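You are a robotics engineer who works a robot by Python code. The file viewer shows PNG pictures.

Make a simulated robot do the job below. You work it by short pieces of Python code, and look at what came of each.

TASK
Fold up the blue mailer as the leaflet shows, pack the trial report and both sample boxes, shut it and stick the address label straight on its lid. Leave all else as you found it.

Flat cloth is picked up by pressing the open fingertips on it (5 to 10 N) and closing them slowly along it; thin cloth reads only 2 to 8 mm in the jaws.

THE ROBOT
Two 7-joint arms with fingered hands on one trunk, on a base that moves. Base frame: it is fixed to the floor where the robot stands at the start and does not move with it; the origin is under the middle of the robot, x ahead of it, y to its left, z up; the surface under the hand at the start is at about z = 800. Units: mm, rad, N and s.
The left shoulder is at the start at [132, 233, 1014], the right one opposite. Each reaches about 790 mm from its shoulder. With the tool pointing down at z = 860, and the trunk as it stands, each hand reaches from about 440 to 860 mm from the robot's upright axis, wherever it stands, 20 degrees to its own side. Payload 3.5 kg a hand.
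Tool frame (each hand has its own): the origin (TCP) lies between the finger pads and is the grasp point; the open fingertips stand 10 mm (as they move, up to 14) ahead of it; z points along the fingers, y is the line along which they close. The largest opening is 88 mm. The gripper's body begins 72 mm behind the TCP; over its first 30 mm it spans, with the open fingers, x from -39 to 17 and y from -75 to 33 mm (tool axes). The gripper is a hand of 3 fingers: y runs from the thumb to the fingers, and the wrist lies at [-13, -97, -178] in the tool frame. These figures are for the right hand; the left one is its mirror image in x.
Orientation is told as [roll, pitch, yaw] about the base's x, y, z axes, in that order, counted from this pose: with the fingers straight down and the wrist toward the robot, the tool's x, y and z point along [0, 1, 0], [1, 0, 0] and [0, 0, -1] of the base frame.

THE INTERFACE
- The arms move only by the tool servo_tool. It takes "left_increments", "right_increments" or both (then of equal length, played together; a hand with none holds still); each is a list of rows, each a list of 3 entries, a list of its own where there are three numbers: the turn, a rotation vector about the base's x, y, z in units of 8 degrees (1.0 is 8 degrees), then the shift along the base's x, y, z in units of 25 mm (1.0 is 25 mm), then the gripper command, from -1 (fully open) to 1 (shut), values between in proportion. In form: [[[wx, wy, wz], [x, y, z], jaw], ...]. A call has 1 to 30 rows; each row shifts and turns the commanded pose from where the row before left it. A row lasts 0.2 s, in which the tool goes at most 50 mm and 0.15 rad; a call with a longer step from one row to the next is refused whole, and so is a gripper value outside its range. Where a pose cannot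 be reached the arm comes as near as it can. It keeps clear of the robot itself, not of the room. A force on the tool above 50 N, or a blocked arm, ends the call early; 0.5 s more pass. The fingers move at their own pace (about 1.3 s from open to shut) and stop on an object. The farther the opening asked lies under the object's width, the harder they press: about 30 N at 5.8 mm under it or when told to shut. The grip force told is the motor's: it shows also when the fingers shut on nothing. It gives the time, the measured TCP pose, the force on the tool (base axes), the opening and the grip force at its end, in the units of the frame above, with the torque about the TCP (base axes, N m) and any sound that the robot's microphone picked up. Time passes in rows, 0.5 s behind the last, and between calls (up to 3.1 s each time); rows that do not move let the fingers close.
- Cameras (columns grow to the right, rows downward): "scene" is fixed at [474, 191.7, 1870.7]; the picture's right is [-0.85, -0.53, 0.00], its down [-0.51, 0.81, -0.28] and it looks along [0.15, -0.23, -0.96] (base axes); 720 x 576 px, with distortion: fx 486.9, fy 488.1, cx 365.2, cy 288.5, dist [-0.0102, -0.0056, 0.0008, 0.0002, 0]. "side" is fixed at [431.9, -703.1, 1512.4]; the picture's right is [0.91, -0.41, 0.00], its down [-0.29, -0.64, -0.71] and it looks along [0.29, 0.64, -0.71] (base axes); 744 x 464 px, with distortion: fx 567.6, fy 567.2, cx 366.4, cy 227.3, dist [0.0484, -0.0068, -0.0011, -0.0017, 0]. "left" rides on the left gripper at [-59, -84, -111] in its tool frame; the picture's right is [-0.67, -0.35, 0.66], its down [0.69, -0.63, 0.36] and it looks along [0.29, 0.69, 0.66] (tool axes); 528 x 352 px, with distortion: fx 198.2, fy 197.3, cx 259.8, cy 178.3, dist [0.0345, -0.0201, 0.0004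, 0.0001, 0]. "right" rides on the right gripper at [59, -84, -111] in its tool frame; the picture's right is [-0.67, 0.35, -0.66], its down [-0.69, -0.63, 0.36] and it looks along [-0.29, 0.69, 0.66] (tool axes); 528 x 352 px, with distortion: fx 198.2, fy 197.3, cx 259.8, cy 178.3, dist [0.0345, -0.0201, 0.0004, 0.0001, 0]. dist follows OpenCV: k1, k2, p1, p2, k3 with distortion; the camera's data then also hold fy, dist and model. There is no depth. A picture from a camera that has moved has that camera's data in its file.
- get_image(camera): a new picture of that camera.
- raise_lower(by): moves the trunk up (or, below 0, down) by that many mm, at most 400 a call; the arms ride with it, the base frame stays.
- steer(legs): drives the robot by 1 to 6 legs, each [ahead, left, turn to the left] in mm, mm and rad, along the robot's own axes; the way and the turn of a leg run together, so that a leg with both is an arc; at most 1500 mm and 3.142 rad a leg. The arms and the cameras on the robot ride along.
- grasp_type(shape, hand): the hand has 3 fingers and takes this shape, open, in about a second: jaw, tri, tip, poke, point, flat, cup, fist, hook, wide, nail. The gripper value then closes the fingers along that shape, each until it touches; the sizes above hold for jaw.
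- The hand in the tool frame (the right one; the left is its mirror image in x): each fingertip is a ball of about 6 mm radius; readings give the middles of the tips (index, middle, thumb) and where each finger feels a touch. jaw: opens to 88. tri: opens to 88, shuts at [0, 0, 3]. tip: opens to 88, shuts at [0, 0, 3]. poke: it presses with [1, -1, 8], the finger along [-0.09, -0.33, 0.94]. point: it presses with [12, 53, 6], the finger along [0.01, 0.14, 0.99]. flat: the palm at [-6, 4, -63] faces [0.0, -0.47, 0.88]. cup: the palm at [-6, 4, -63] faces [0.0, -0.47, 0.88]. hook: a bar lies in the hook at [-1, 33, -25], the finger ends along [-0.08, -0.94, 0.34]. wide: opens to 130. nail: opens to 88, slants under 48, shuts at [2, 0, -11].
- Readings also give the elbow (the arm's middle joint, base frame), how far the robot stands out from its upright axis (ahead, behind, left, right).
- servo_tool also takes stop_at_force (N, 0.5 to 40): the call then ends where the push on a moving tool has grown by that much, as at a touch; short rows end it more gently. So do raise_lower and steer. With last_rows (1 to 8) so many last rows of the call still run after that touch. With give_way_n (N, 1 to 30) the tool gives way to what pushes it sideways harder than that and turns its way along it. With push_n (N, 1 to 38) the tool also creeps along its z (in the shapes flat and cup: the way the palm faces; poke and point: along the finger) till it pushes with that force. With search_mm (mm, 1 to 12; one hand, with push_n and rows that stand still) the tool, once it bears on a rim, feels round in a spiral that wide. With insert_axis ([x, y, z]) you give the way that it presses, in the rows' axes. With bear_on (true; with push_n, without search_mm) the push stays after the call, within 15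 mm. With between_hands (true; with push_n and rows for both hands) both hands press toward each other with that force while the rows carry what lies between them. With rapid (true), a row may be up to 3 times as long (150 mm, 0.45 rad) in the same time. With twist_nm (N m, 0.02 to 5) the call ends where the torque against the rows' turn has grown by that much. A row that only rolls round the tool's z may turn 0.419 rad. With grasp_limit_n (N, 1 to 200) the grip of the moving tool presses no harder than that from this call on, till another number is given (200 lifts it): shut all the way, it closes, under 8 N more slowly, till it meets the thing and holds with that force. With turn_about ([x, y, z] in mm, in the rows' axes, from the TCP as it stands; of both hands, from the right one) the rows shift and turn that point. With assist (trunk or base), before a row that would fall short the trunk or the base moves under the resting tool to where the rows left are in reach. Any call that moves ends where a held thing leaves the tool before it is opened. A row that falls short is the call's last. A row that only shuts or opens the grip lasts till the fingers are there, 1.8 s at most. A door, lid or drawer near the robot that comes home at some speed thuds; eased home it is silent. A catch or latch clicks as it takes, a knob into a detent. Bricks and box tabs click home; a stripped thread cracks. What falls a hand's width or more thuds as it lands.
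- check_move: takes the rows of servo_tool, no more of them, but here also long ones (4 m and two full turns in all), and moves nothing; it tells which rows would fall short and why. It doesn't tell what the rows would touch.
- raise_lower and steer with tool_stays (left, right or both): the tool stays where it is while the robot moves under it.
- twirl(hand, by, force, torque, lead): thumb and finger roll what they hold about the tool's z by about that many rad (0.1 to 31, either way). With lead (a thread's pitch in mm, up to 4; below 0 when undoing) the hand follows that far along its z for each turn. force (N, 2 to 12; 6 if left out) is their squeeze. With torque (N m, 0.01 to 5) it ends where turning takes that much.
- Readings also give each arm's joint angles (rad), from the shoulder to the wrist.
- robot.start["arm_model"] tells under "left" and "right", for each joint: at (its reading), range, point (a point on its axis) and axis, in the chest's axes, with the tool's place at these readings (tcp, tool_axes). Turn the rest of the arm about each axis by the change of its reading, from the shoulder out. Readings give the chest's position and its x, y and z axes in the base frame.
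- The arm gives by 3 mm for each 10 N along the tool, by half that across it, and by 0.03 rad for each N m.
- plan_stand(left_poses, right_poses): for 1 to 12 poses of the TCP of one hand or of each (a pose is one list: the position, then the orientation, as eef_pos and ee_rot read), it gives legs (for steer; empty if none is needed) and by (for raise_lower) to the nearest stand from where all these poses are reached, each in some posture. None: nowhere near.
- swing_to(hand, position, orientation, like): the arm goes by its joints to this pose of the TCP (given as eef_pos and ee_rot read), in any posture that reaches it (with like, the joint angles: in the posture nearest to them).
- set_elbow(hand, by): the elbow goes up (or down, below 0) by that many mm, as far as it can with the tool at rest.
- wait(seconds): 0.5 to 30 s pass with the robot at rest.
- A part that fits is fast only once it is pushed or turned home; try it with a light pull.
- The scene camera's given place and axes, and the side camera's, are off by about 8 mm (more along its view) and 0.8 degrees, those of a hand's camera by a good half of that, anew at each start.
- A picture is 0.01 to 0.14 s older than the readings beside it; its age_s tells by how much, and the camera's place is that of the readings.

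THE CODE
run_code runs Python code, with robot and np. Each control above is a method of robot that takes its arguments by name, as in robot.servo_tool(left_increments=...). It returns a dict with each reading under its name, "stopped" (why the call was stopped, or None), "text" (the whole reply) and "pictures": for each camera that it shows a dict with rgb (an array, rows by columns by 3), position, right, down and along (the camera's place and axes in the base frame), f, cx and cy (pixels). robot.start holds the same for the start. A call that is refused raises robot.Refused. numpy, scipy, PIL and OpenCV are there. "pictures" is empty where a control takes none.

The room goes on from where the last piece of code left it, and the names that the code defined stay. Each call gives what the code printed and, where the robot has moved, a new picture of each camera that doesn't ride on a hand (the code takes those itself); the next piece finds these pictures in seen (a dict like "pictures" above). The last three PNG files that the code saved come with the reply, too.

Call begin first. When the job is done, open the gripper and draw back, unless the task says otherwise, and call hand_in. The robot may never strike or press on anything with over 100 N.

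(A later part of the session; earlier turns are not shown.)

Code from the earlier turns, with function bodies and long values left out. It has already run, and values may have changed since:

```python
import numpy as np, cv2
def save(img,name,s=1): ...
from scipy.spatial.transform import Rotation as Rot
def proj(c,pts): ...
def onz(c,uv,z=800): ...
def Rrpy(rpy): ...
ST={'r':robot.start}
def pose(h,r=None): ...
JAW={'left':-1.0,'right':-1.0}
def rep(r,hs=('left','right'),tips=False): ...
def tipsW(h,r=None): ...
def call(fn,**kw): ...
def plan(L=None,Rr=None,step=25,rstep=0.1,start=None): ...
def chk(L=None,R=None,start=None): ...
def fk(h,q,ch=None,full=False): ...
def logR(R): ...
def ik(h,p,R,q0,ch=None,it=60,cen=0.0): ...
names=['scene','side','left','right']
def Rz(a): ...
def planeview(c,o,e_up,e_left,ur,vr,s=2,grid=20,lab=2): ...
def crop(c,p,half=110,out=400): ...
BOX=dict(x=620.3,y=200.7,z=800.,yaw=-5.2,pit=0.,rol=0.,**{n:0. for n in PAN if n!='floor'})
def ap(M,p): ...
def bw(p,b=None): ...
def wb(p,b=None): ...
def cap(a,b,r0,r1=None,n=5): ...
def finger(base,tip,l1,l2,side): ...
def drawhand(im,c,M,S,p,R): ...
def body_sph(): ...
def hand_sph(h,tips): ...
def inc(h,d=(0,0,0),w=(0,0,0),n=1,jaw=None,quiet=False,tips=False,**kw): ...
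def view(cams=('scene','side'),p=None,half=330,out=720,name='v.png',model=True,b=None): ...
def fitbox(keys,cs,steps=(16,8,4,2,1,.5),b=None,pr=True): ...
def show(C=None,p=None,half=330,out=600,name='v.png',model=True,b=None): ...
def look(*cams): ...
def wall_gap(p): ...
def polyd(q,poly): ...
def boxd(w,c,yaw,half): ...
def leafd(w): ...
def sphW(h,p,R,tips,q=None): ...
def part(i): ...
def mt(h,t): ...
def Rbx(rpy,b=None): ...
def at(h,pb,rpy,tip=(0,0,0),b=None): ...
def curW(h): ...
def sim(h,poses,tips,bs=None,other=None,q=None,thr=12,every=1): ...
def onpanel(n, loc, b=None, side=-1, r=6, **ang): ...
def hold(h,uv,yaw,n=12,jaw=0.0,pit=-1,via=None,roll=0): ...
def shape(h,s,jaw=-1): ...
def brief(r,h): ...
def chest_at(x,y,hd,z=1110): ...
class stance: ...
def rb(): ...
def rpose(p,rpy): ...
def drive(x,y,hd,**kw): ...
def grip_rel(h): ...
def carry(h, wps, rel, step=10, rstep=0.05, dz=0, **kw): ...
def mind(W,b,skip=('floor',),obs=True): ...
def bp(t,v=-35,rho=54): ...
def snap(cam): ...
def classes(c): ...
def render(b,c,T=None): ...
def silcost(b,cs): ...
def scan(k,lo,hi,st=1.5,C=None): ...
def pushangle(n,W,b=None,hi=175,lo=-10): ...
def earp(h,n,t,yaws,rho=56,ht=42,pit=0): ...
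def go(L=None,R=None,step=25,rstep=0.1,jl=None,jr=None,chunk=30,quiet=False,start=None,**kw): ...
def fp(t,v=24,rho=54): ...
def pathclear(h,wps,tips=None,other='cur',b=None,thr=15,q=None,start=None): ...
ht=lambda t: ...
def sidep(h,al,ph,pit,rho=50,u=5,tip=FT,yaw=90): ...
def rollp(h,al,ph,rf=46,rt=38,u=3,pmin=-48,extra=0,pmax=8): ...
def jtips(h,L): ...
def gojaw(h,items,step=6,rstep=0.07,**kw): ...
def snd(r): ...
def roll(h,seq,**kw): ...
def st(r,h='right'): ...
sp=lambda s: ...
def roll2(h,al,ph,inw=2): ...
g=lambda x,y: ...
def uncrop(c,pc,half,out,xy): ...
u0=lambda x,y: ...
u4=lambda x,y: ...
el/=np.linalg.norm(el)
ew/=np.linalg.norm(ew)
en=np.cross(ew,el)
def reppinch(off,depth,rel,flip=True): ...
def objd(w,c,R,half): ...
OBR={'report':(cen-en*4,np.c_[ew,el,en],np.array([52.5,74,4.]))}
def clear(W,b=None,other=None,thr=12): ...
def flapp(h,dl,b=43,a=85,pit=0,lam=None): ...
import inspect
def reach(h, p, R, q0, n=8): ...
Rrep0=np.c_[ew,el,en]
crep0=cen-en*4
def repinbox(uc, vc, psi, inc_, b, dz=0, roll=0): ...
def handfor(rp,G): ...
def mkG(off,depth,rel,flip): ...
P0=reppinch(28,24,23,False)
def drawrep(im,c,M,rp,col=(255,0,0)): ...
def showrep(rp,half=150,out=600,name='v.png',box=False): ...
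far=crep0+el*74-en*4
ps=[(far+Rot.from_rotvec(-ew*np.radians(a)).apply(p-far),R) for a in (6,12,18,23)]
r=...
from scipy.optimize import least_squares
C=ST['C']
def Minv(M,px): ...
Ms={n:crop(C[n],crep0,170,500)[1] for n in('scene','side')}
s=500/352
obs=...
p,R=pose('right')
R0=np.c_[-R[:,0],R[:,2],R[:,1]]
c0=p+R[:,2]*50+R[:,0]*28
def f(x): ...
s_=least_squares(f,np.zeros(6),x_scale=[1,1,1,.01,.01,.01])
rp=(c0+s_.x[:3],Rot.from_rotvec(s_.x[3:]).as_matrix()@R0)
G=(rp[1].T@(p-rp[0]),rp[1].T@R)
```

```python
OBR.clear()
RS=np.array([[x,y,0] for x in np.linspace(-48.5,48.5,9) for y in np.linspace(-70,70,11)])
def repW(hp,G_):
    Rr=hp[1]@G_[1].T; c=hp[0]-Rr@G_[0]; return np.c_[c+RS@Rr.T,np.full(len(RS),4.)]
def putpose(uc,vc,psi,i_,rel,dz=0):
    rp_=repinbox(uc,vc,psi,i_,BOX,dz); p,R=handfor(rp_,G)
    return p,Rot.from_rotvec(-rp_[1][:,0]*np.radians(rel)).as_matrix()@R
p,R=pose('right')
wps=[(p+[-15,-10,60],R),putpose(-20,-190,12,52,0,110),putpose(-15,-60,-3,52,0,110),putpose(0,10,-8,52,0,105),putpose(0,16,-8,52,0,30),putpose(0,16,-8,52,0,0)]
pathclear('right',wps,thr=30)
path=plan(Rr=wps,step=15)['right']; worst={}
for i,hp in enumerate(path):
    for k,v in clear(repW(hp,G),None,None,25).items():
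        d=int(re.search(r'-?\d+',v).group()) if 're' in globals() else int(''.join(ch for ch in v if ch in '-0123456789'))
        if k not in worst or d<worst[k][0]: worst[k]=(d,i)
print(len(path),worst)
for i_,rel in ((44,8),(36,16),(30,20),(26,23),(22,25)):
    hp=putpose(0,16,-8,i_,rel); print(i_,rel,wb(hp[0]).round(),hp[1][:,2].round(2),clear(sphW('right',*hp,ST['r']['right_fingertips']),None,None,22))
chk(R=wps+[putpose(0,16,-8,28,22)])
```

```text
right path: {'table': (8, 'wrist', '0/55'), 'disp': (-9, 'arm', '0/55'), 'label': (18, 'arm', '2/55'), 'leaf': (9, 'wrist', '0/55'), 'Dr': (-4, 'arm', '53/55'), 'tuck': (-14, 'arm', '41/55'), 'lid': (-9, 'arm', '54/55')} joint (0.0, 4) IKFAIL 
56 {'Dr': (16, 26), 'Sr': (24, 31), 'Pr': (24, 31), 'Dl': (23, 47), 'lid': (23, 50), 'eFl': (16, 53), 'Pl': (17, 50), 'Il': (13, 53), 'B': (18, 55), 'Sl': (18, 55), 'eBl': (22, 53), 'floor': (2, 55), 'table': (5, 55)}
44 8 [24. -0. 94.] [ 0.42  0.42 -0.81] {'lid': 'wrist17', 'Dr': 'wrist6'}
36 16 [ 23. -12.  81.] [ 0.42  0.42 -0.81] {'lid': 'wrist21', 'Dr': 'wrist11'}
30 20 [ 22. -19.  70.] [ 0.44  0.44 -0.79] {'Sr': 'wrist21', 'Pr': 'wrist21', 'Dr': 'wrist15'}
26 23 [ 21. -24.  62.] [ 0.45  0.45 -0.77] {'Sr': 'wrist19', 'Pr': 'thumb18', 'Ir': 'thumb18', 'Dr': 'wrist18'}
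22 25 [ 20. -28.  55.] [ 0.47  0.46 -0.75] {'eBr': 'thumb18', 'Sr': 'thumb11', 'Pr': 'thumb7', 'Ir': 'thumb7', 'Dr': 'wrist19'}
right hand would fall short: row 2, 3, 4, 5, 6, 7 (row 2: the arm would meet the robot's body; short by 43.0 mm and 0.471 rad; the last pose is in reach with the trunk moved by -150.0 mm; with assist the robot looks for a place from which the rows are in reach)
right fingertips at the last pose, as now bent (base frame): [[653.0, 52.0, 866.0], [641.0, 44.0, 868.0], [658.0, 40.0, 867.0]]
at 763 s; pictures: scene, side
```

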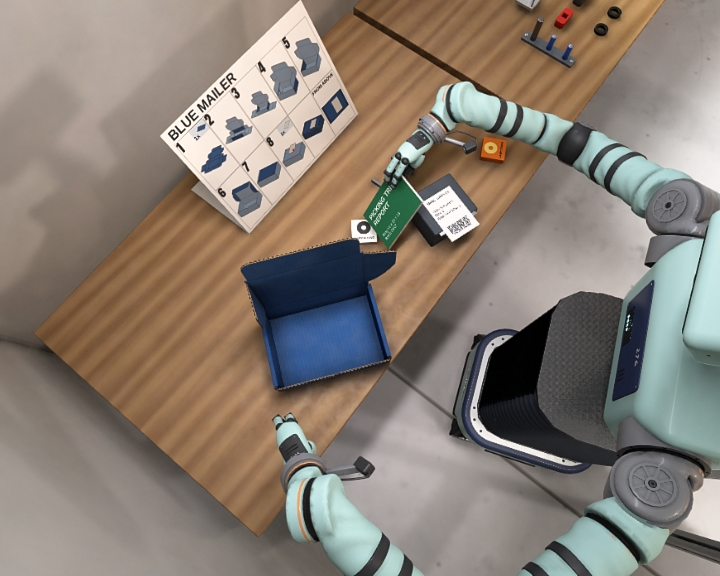

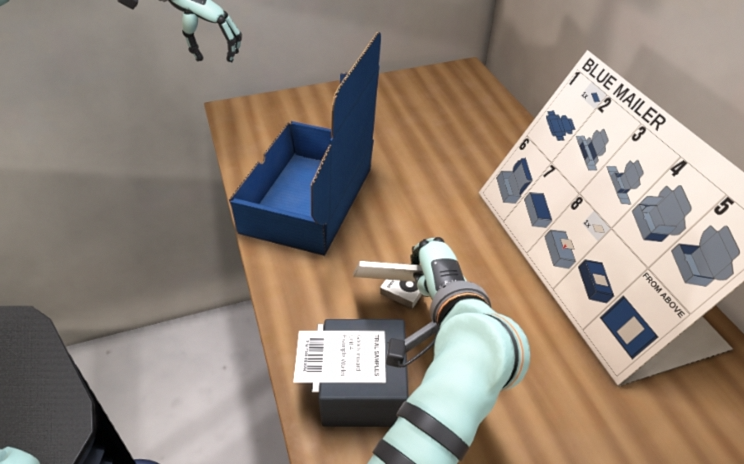

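```python
import types,dis
used={}
for n,fn in list(globals().items()):
    if isinstance(fn,types.FunctionType) and fn.__globals__ is globals():
        def names(co):
            out={i.argval for i in dis.get_instructions(co) if i.opname=='LOAD_GLOBAL'}
            for c_ in co.co_consts:
                if isinstance(c_,types.CodeType): out|=names(c_)
            return out
        for g in names(fn.__code__):
            if g in globals() and not isinstance(globals()[g],(types.ModuleType,)) : used.setdefault(g,[]).append(n)
print({k:v[:4] for k,v in used.items() if not isinstance(globals()[k],types.FunctionType)})
print(sorted(k for k in used if isinstance(globals()[k],types.FunctionType)))
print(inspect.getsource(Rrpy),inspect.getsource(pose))
```

```text
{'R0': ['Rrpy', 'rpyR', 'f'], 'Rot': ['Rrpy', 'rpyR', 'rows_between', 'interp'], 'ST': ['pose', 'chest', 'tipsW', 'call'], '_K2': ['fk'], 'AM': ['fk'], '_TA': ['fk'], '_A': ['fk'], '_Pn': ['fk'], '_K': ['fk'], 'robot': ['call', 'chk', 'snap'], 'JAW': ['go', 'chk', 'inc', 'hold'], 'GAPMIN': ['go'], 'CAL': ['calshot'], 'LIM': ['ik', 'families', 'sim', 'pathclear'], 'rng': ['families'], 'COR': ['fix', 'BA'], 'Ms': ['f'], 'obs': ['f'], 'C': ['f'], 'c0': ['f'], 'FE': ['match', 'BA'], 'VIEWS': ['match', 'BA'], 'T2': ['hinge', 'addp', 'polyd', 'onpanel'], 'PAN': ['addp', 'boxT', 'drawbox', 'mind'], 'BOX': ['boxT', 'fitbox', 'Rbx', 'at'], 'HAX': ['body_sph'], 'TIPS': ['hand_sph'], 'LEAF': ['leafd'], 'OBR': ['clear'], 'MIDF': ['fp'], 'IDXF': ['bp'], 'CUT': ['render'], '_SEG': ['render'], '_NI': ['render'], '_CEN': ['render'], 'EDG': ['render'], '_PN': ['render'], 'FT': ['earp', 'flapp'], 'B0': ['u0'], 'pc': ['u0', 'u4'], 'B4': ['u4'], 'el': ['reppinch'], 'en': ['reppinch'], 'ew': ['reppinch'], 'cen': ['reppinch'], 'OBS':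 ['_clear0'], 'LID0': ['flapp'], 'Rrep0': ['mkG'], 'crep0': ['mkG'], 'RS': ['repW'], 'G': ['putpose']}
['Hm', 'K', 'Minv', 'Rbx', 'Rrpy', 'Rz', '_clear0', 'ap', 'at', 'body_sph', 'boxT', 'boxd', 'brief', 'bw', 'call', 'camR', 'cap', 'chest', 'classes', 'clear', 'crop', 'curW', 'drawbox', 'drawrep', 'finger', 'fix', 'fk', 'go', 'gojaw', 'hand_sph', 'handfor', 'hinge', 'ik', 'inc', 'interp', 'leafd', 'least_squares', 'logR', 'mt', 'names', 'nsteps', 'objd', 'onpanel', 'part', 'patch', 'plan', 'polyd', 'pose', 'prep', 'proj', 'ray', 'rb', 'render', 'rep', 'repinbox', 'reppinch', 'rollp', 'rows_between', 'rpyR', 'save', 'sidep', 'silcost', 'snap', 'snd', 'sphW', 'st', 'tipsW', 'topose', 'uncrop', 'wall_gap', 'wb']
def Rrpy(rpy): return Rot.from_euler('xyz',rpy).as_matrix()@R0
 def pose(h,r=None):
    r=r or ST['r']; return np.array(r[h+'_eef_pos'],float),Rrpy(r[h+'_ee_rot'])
at 763 s; pictures: none, as the robot has not moved
```

```python
R0=np.array([[0,1,0],[1,0,0],[0,0,-1.]]); _R0=R0.copy()
def Rrpy(rpy,_R=_R0): return Rot.from_euler('xyz',rpy).as_matrix()@_R
p,R=pose('right'); pf,Rf,_,_=fk('right',np.array(ST['r']['right_joint angles']),full=True); print((p-pf).round(1),logR(R@Rf.T).round(3))
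print(repW((p,R),G).mean(0).round(1),rp[0].round(1))
wps=[(p+[-15,-10,60],R),putpose(-20,-190,12,52,0,110),putpose(-15,-60,-3,52,0,110),putpose(-3,10,-10,52,0,105),putpose(-3,14,-10,52,0,30),putpose(-3,14,-10,52,0,0)]
pathclear('right',wps,thr=30)
import re
def repclear(wps,G_,thr=25):
    path=plan(Rr=wps,step=15)['right']; worst={}
    for i,hp in enumerate(path):
        for k,v in clear(repW(hp,G_),None,None,thr).items():
            d=int(re.search(r'-?\d+',v).group())
            if k not in worst or d<worst[k][0]: worst[k]=(d,i)
    print(len(path),worst)
repclear(wps,G)
chk(R=wps+[putpose(-3,14,-10,28,22)])
```

```text
[-1.3 -0.7  0.7] [ 0.001  0.005 -0.001]
[ 675.8 -229.   906.5    4. ] [ 675.8 -229.   906.5]
right path: {'Dr': (13, 'mid', '17/45'), 'tuck': (27, 'wrist', '40/45'), 'lid': (23, 'wrist', '45/45'), 'label': (12, 'arm', '45/45'), 'disp': (28, 'arm', '45/45')} joint (0.32, 4)  
46 {'white': (21, 0), 'Dr': (-5, 16), 'lid': (12, 17), 'Dl': (25, 37), 'eFl': (17, 43), 'Sl': (19, 44), 'Pl': (17, 40), 'Il': (13, 45), 'B': (18, 45), 'eBl': (24, 43), 'floor': (2, 45), 'table': (5, 45)}
every row is in reach
right fingertips at the last pose, as now bent (base frame): [[649.0, 53.0, 867.0], [659.0, 42.0, 868.0], [644.0, 43.0, 861.0]]
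at 763 s; pictures: scene, side
```

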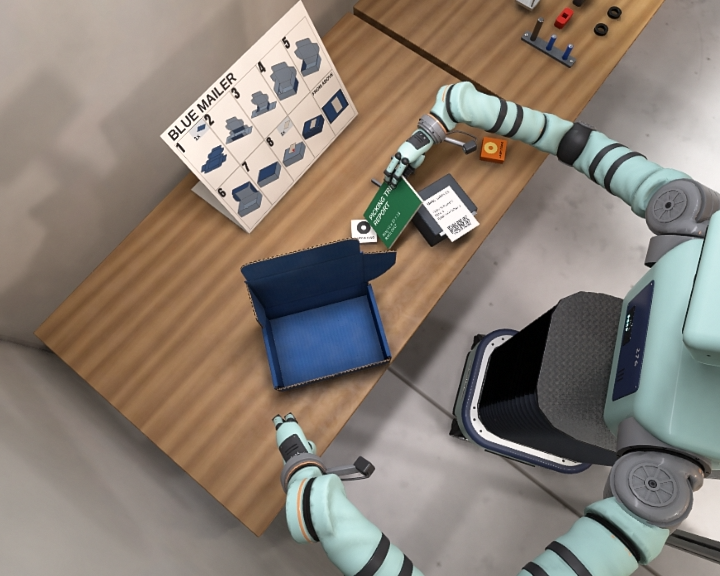

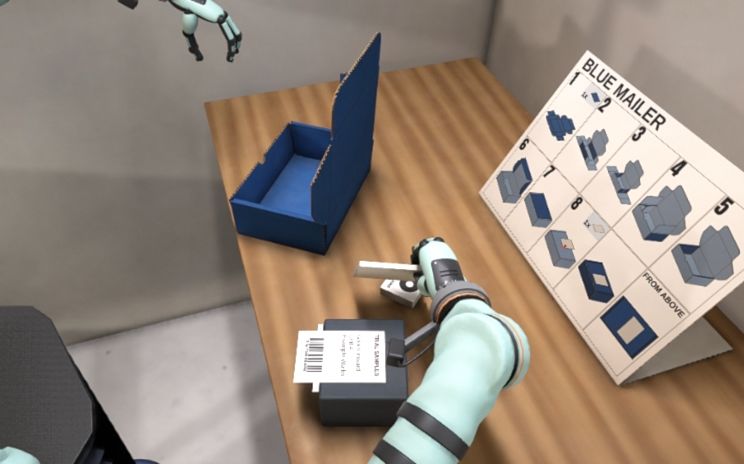

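```python
wps=[(p+[-25,-20,65],R),putpose(10,-285,20,52,0,115),putpose(-20,-190,10,52,0,115),putpose(-15,-60,-3,52,0,110),putpose(-3,10,-10,52,0,105)]
o=pathclear('right',wps,thr=30); repclear(wps,G)
if min(v[0] for v in o.values())>15:
    r=go(R=wps,step=14,rstep=0.06); print(r['right_joint angles'],brief(r,'right'))
    q=np.array(r['right_joint angles'])
    for hp in (putpose(-3,14,-10,52,0,0),putpose(-3,14,-10,28,22)):
        q,e,pts=ik('right',*hp,q); print(pts[3].round(),clear(sphW('right',*hp,r['right_fingertips'],q),None,None,40))
    look('scene','right'); hp=pose('right'); Rr=hp[1]@G[1].T; showrep((hp[0]-Rr@G[0],Rr),half=200,box=True)
```

```text
right path: {'disp': (29, 'arm', '36/41'), 'tuck': (29, 'wrist', '41/41')} joint (0.12, 4)  
42 {'white': (21, 0), 'Dr': (23, 16), 'Dl': (25, 41)}
R [ 671.9   63.7 1008.9] [ -2.1 -36.   47.2] F [-0.3 -1.  -0.6] w 4.7 g 29.5 elb [ 455. -323.  980.] 
  > right_touch: [[6.3, 3.1, 2.2], [-8.8, 1.7, 1.8], [2.8, -3.8, 1.9]]
[1.241, 0.215, -0.588, 1.429, 0.536, -1.084, 0.82] F [ 0.4 -0.9 -0.6]  [[6.3, 3.1, 2.2], [-8.8, 1.7, 1.8], [2.8, -3.8, 1.9]]
[ 435. -328.  931.] {'lid': 'wrist23', 'Dr': 'wrist13', 'disp': 'arm27', 'label': 'arm12'}
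[ 408. -354.  893.] {'lid': 'wrist37', 'eFr': 'cam31', 'eBr': 'wrist29', 'Sr': 'wrist22', 'Pr': 'wrist22', 'Ir': 'thumb23', 'Dr': 'wrist26', 'disp': 'arm20', 'label': 'arm-5'}
at 772 s; pictures: scene, side, v.png
```

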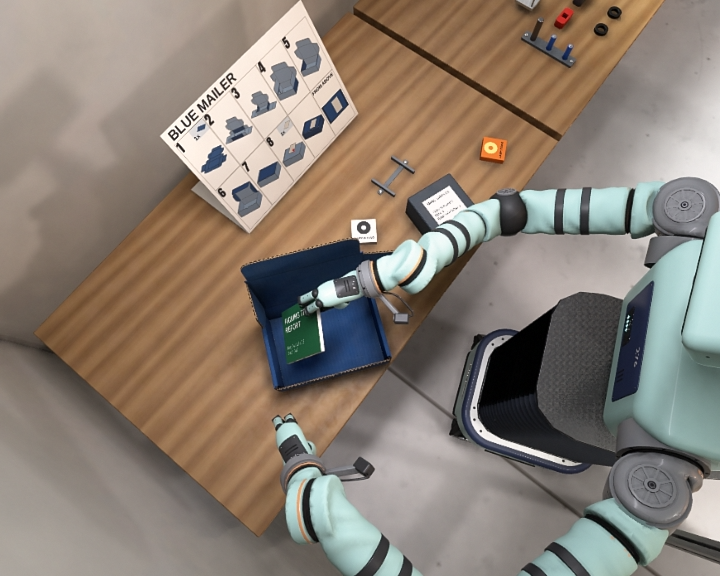

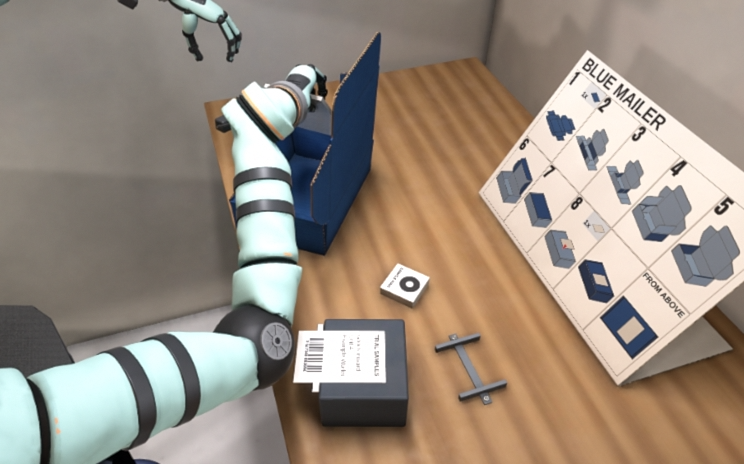

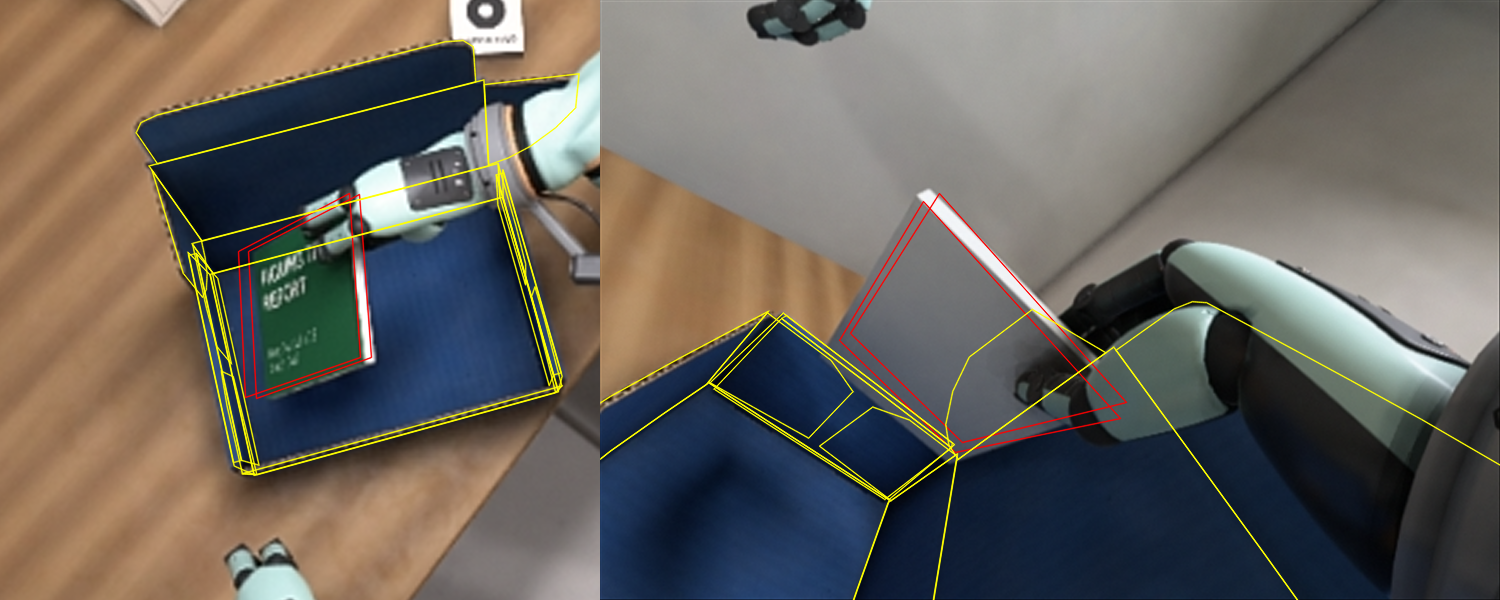

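```python
r=call('set_elbow',hand='right',by=110); rep(r,('right',)); print(r['right_joint angles'])
def armclear(h='right',thr=45):
    return clear(sphW(h,*pose(h),ST['r'][h+'_fingertips'],np.array(ST['r'][h+'_joint angles'])),None,None,thr)
print(armclear())
for dz in (70,40,15):
    r=go(R=putpose(-3,16,-10,52,0,dz),step=10,quiet=True); a=armclear(); print(dz,np.round(r['right_elbow']),brief(r,'right'),a)
    if 'label' in a and int(re.search(r'-?\d+',a['label']).group())<25: break
look('scene','right'); hp=pose('right'); Rr=hp[1]@G[1].T; showrep((hp[0]-Rr@G[0],Rr),half=200,box=True)
```

```text
R [ 672.9   62.8 1007.8] [ -2.3 -36.3  47. ] F [ 0.1 -0.1 -0.2] w 3.8 g 30.0 elb [ 499. -364. 1086.] 
  > right_touch: [[6.7, 3.4, 1.5], [-9.9, 2.6, 1.4], [2.3, -3.8, 1.9]]
[1.574, 0.511, -1.18, 1.443, 0.585, -0.902, 1.396]
{'lid': 'wrist38', 'tuck': 'wrist28', 'Dr': 'wrist42'}
70 [ 494. -354. 1067.] F [-0.8 -0.  -0.7]  [[5.0, 3.6, 2.3], [-8.5, 4.0, 2.3], [-0.2, -3.9, 2.0]] {'lid': 'wrist29', 'tuck': 'wrist29', 'Dr': 'arm25'}
40 [ 491. -354. 1044.] F [ 0.1 -0.3 -0.9]  [[5.2, 3.0, 2.3], [-12.3, 3.0, 2.4], [-0.4, -3.3, 2.6]] {'lid': 'wrist25', 'tuck': 'wrist33', 'Dr': 'arm6'}
15 [ 487. -352. 1033.] F [-0.1 -0.3 -1.5]  [[4.7, 2.7, 1.8], [-8.8, 3.9, 1.7], [-0.1, -3.8, 2.4]] {'lid': 'wrist25', 'tuck': 'wrist42', 'Dr': 'arm3'}
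at 777 s; pictures: scene, side, v.png
```

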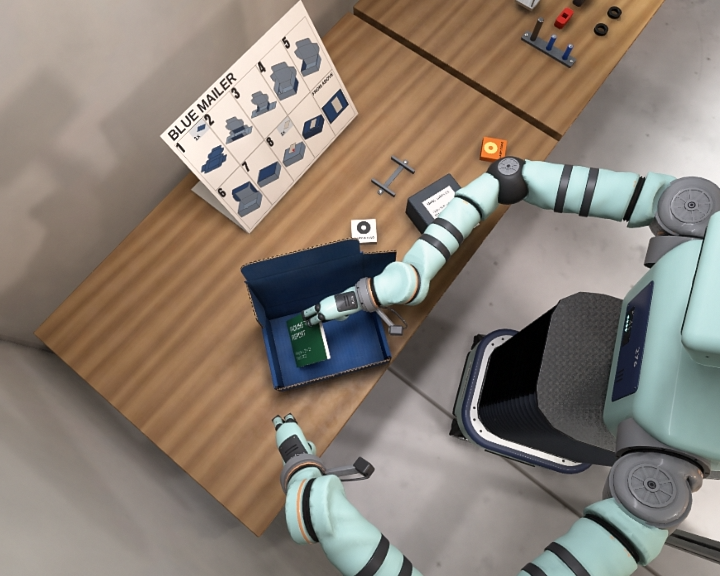

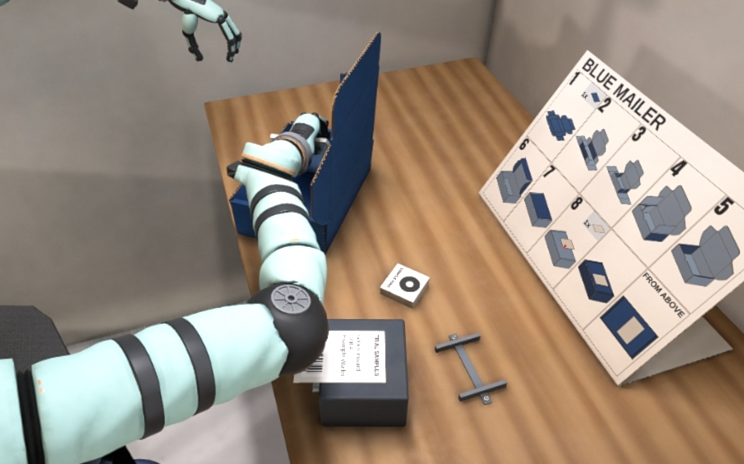

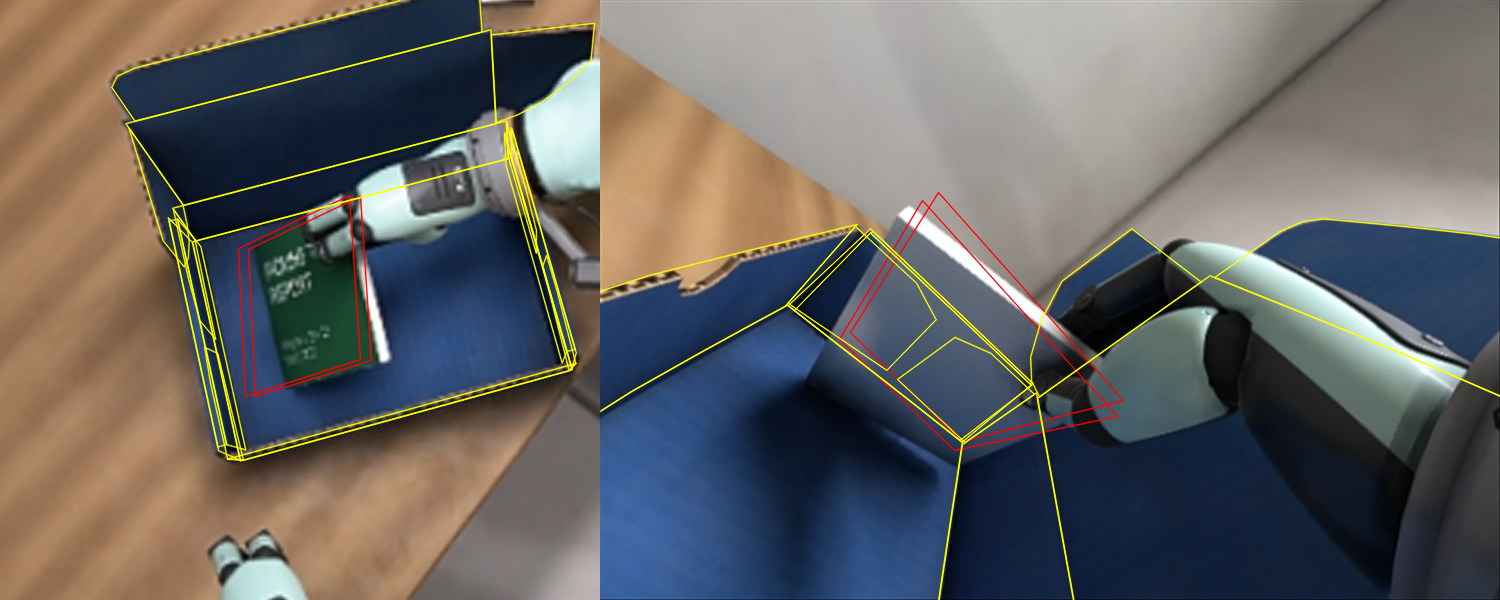

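```python
p,R=pose('right'); pb=wb(p); print(pb.round(1))
M_=crop(ST['C']['scene'],p-Rr@G[0],200,600)[1]
print([wb(onz(ST['C']['scene'],Minv(M_,px),812)).round() for px in ((283,390),(262,255))])
vf=pb[1]+62+12
arc=[bw([pb[0]-2,pb[1]+12,pb[2]-3])]+[bw([pb[0]-4,vf-125*np.cos(np.radians(a)),7+125*np.sin(np.radians(a))]) for a in (56,48,40,34,29)]
axw=Rz(BOX['yaw'])@[1,0,0]
for i,pp in enumerate(arc):
    r=go(R=(pp,Rot.from_rotvec(axw*np.radians([0,0,0,0,1,3][i])).as_matrix()@R),step=6,quiet=True); print(wb(pose('right')[0]).round(),brief(r,'right'),r['right_grip_width'],np.round(r['right_elbow']),armclear(thr=20))
    if r['bad'] or np.linalg.norm(r['right_force'])>8: break
look('scene','right'); show(half=200)
```

```text
[ 21.7  13.2 121.4]
[array([[-43.,  79.,  12.]]), array([[55., 72., 12.]])]
[ 21.  23. 118.] F [ 0.7 -0.3 -0.3]  [[5.3, 2.6, 2.4], [-7.5, 4.4, 2.4], [1.1, -4.4, 1.6]] 4.7 [ 482. -338. 1035.] {'Dr': 'arm-1'}
[ 18.  17. 110.] F [ 0.  -1.1  0. ]  [[4.6, 2.9, 1.8], [-6.1, 2.4, 1.9], [2.1, -4.4, 1.5]] 4.4 [ 484. -342. 1029.] {'Dr': 'arm3'}
[ 17.   5. 100.] F [-0.  -0.1  1.3]  [[4.9, 3.4, 1.9], [-7.0, 2.1, 1.9], [1.4, -4.1, 1.5]] 3.9 [ 480. -354. 1015.] {'Dr': 'arm10'}
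[17. -8. 89.] F [-1.5 -0.4  1.1]  [[4.8, 2.2, 2.5], [-10.0, 1.5, 3.9], [1.2, -4.8, 1.1]] 4.3 [ 479. -366. 1007.] {'Dr': 'arm19'}
[ 17. -18.  78.] F [-0.5  0.6  4.4]  [[4.9, 3.1, 3.1], [-12.1, 2.7, 6.6], [0.5, -4.6, -0.4]] 4.2 [ 476. -376.  996.] {}
[ 18. -22.  69.] F [-1.2 -1.9  7.2]  [[6.8, 3.8, 3.8], [-14.5, 3.9, 6.7], [1.4, -6.3, 0.2]] 5.0 [ 471. -378.  975.] {}
at 783 s; pictures: scene, side, v.png
```

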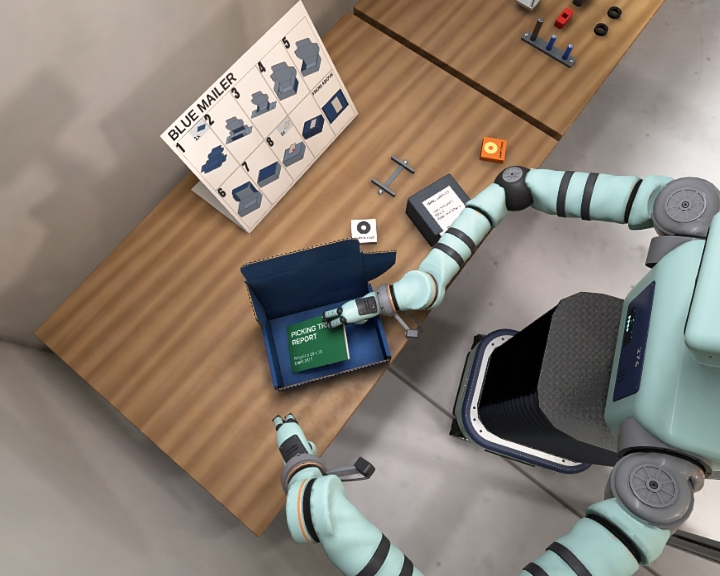

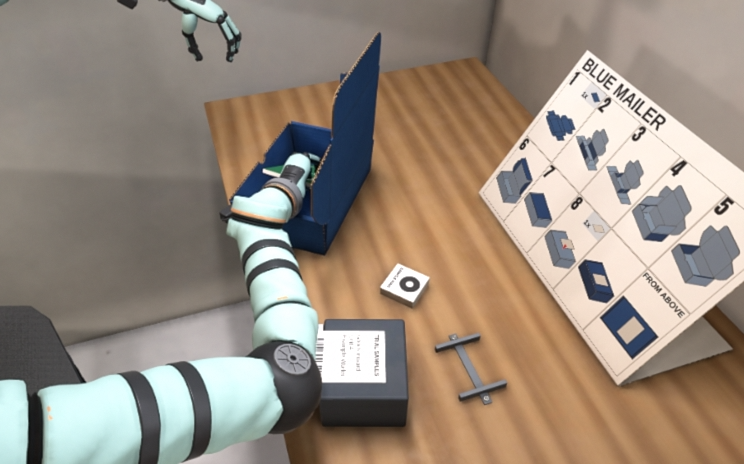

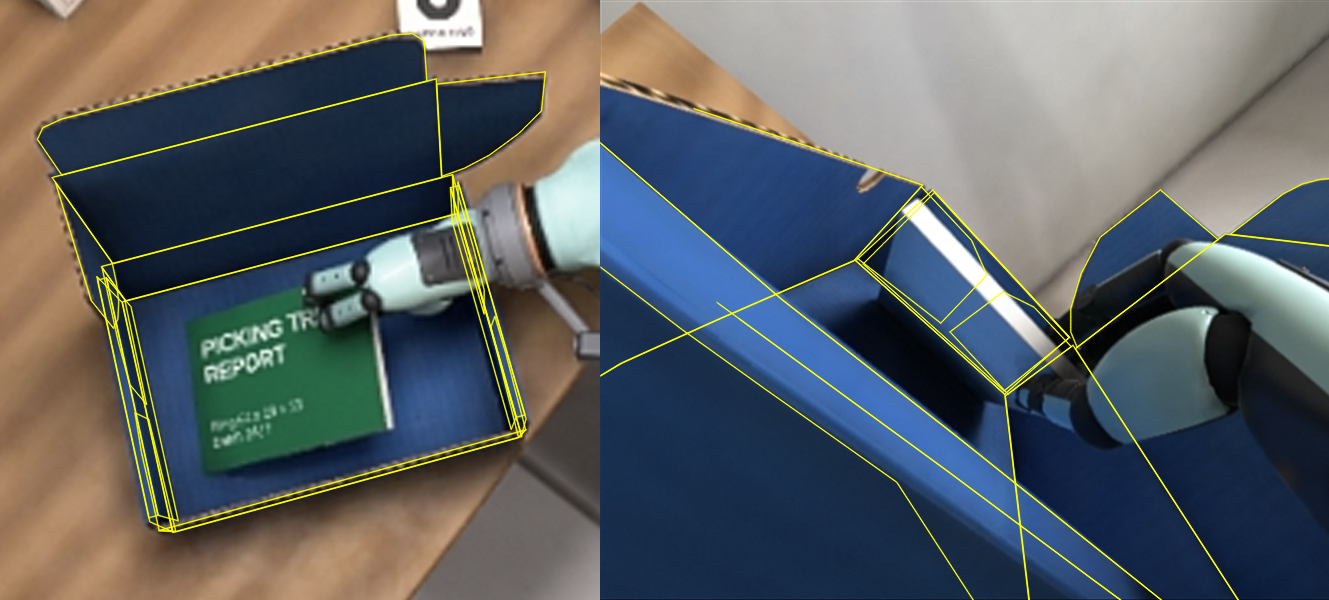

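```python
p,R=pose('right'); vv=Rz(BOX['yaw'])@[0,1,0]
for L,dv,dz in ((17,0,0),(36,6,0),(50,10,-2),(64,14,-4),(64,0,0),(64,-5,5)):
    pp=p+vv*dv+[0,0,dz]; T_=jtips('right',L); print(L,dv,wb(pp+R@T_[2]).round(),clear(sphW('right',pp,R,T_),None,None,25))
```

```text
17 0 [ 18. -27.  62.] {'Sr': 'wrist21', 'Pr': 'wrist21', 'Ir': 'thumb24'}
36 6 [ 18. -29.  56.] {'eFr': 'cam24', 'eBr': 'wrist24', 'Sr': 'wrist17', 'Pr': 'wrist17', 'Ir': 'wrist21', 'Dr': 'wrist24'}
50 10 [ 18. -30.  50.] {'eFr': 'cam20', 'eBr': 'wrist20', 'Sr': 'wrist13', 'Pr': 'wrist13', 'Ir': 'wrist17', 'Dr': 'wrist23'}
64 14 [ 17. -31.  43.] {'eFr': 'cam16', 'eBr': 'wrist16', 'Sr': 'wrist9', 'Pr': 'wrist9', 'Ir': 'wrist13', 'Dr': 'wrist21'}
64 0 [ 17. -45.  47.] {'Sr': 'wrist21', 'Pr': 'thumb21', 'Ir': 'thumb21'}
64 -5 [ 17. -50.  52.] {'Pr': 'thumb20', 'Ir': 'thumb20'}
at 783 s; pictures: none, as the robot has not moved
```

```python
for j,dv,dz in ((0.7,1,0),(0.45,5,0),(0.15,9,-1),(-0.15,11,-2)):
    JAW['right']=j; r=go(R=(p+vv*dv+[0,0,dz],R),step=2,quiet=True); r=inc('right',n=1,quiet=True); print(j,wb(tipsW('right')[2]).round(),brief(r,'right'),snd(r))
look('scene','right'); show(half=200,name='a.png',model=False)
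r=go(R=(p+vv*-14+[0,0,0],R),step=3); print(wb(tipsW('right')[2]).round(),snd(r))
look('scene','right'); show(half=200,model=False)
```

```text
0.7 [ 17. -28.  56.] F [ 0.4  0.8 -1.3]  [[5.2, 3.9, 3.2], -, [1.3, -6.0, -0.8]] None
0.45 [ 19. -29.  56.] F [-0.  -0.8 -0.9]  [-, -, [0.0, -20.5, -20.1]] None
0.15 [ 17. -33.  51.] F [-0.7  0.  -0.7]  [-, -, [0.0, -25.0, -17.9]] None
-0.15 [ 16. -32.  44.] F [0.1 0.8 0.6]  [-, -, [-0.2, -30.1, -16.4]] None
R [639.8  34.2 872.9] [ -2.3 -40.2  46.8] F [-0.5  0.   0.1] w 49.9 g 0.1 elb [ 465. -394.  969.] 
[ 19. -57.  50.] None
at 794 s; pictures: scene, side, a.png, v.png
```

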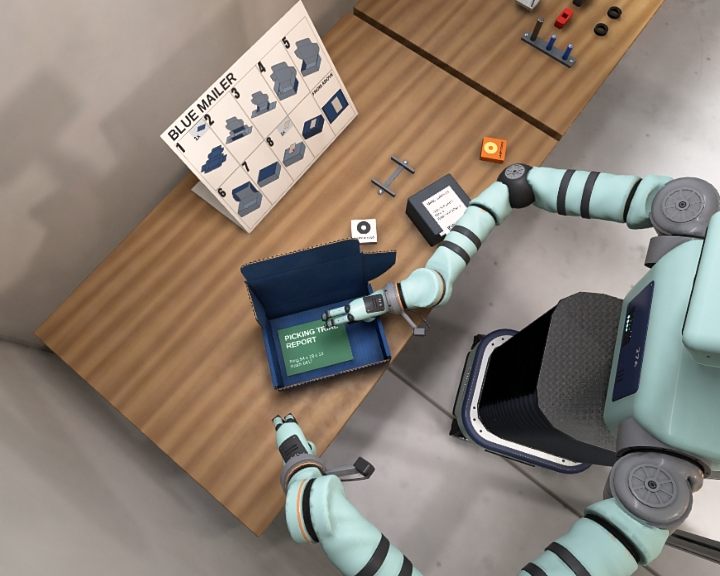

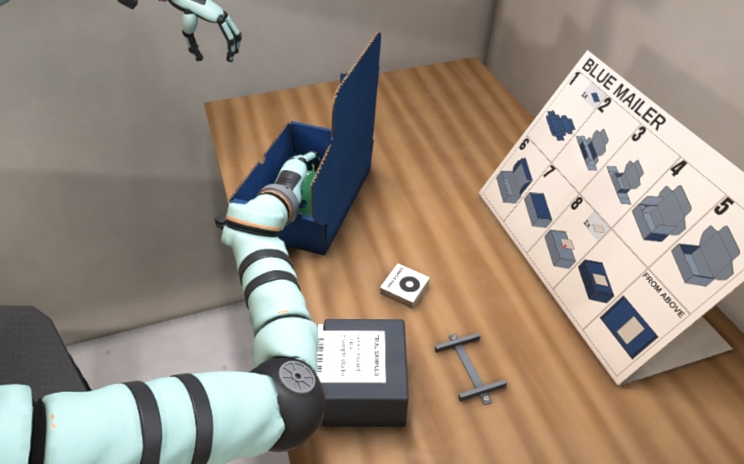

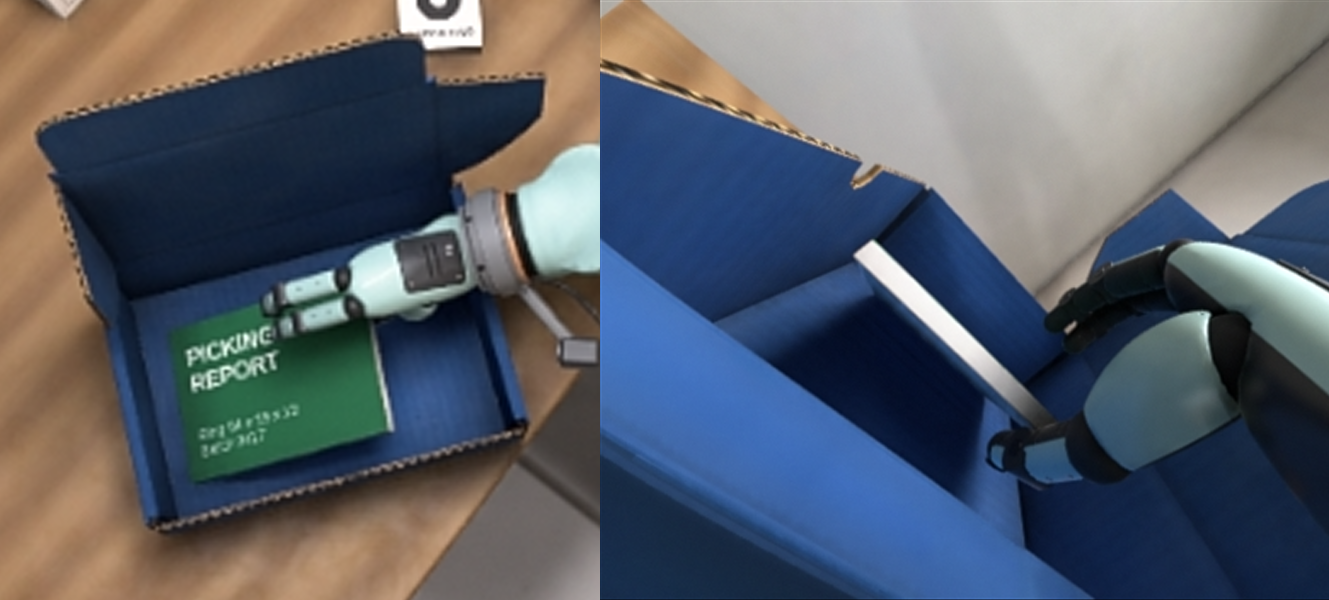

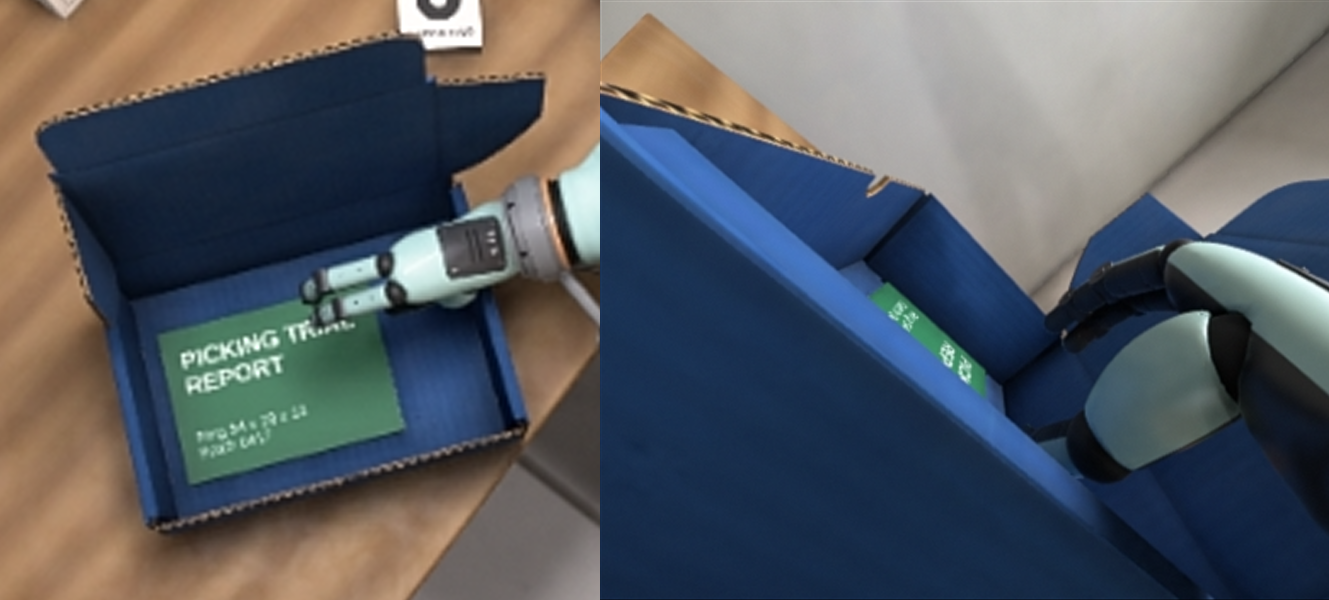

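```python
p,R=pose('right'); uu=Rz(BOX['yaw'])@[1,0,0]
wps=[(p+[0,0,45]-uu*25,R),(p+[0,0,110]-uu*60,R),at('right',(-90,-130,230),(0,-15,70)),(np.array([520,-260,1060.]),(0,0,25))]
o=pathclear('right',wps,thr=25)
if not o or min(v[0] for v in o.values())>8: r=go(R=wps,step=20)
look('scene','side','right'); fitbox(['x','y','yaw','lid'],ST['C']); show(half=250)
```

```text
right path: {'eBr': (22, 'thumb', '0/37'), 'Sr': (17, 'thumb', '0/37'), 'Pr': (12, 'thumb', '0/37'), 'Ir': (12, 'thumb', '0/37'), 'disp': (23, 'arm', '0/37'), 'label': (20, 'arm', '0/37')} joint (0.17, 4)  
R [ 520.1 -261.3 1057.5] [-0.2 -0.2 25. ] F [-0.5  0.8  0.6] w 49.9 g 0.0 elb [ 459. -558. 1088.] 
{'x': 652.4, 'y': 75.2, 'z': 800.0, 'yaw': -42.7, 'F': 85.5, 'B': 85.5, 'lid': 1.0, 'eFl': 89.5, 'eBl': 90.0, 'Sl': 89.0, 'Pl': 90.0, 'Il': 90.0, 'Dl': 92.5, 'eFr': 88.5, 'eBr': 90.0, 'Sr': 90.5, 'Pr': 90.0, 'Ir': 90.0}
at 800 s; pictures: scene, side, v.png
```

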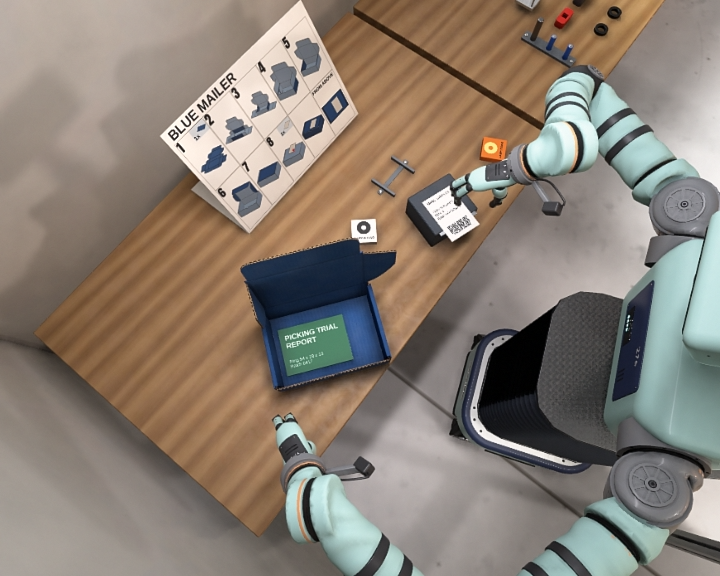

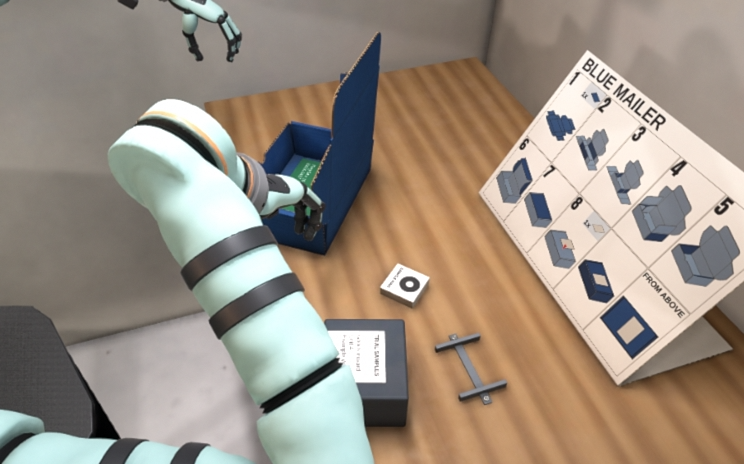

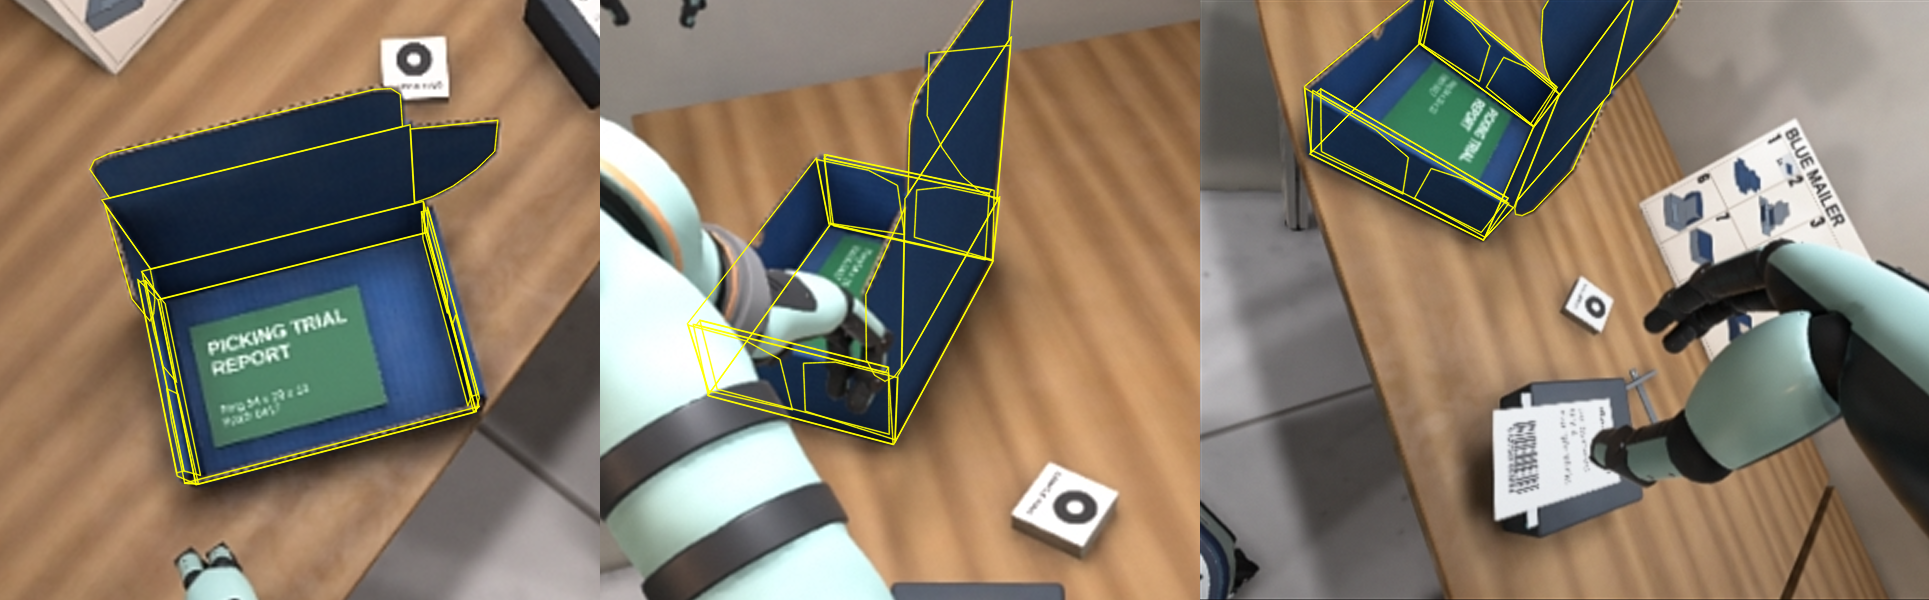

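```python
def boxview(w,cam='scene',s=2.5,ur=(-110,110),vr=(-140,140)):
    return planeview(ST['C'][cam],bw([0,0,w]),Rz(BOX['yaw'])[:,0],Rz(BOX['yaw'])[:,1],ur,vr,s=s)
a_=boxview(10)
b_=planeview(ST['C']['scene'],[720,-186,819],np.array([1.,0,0]),np.array([0,1.,0]),(-55,55),(-55,55),s=5,grid=10)
c_=planeview(ST['C']['side'],[720,-186,819],np.array([1.,0,0]),np.array([0,1.,0]),(-55,55),(-55,55),s=5,grid=10)
save(np.hstack([a_,b_,c_]),'v.png')
```

```text
at 800 s; pictures: v.png
```

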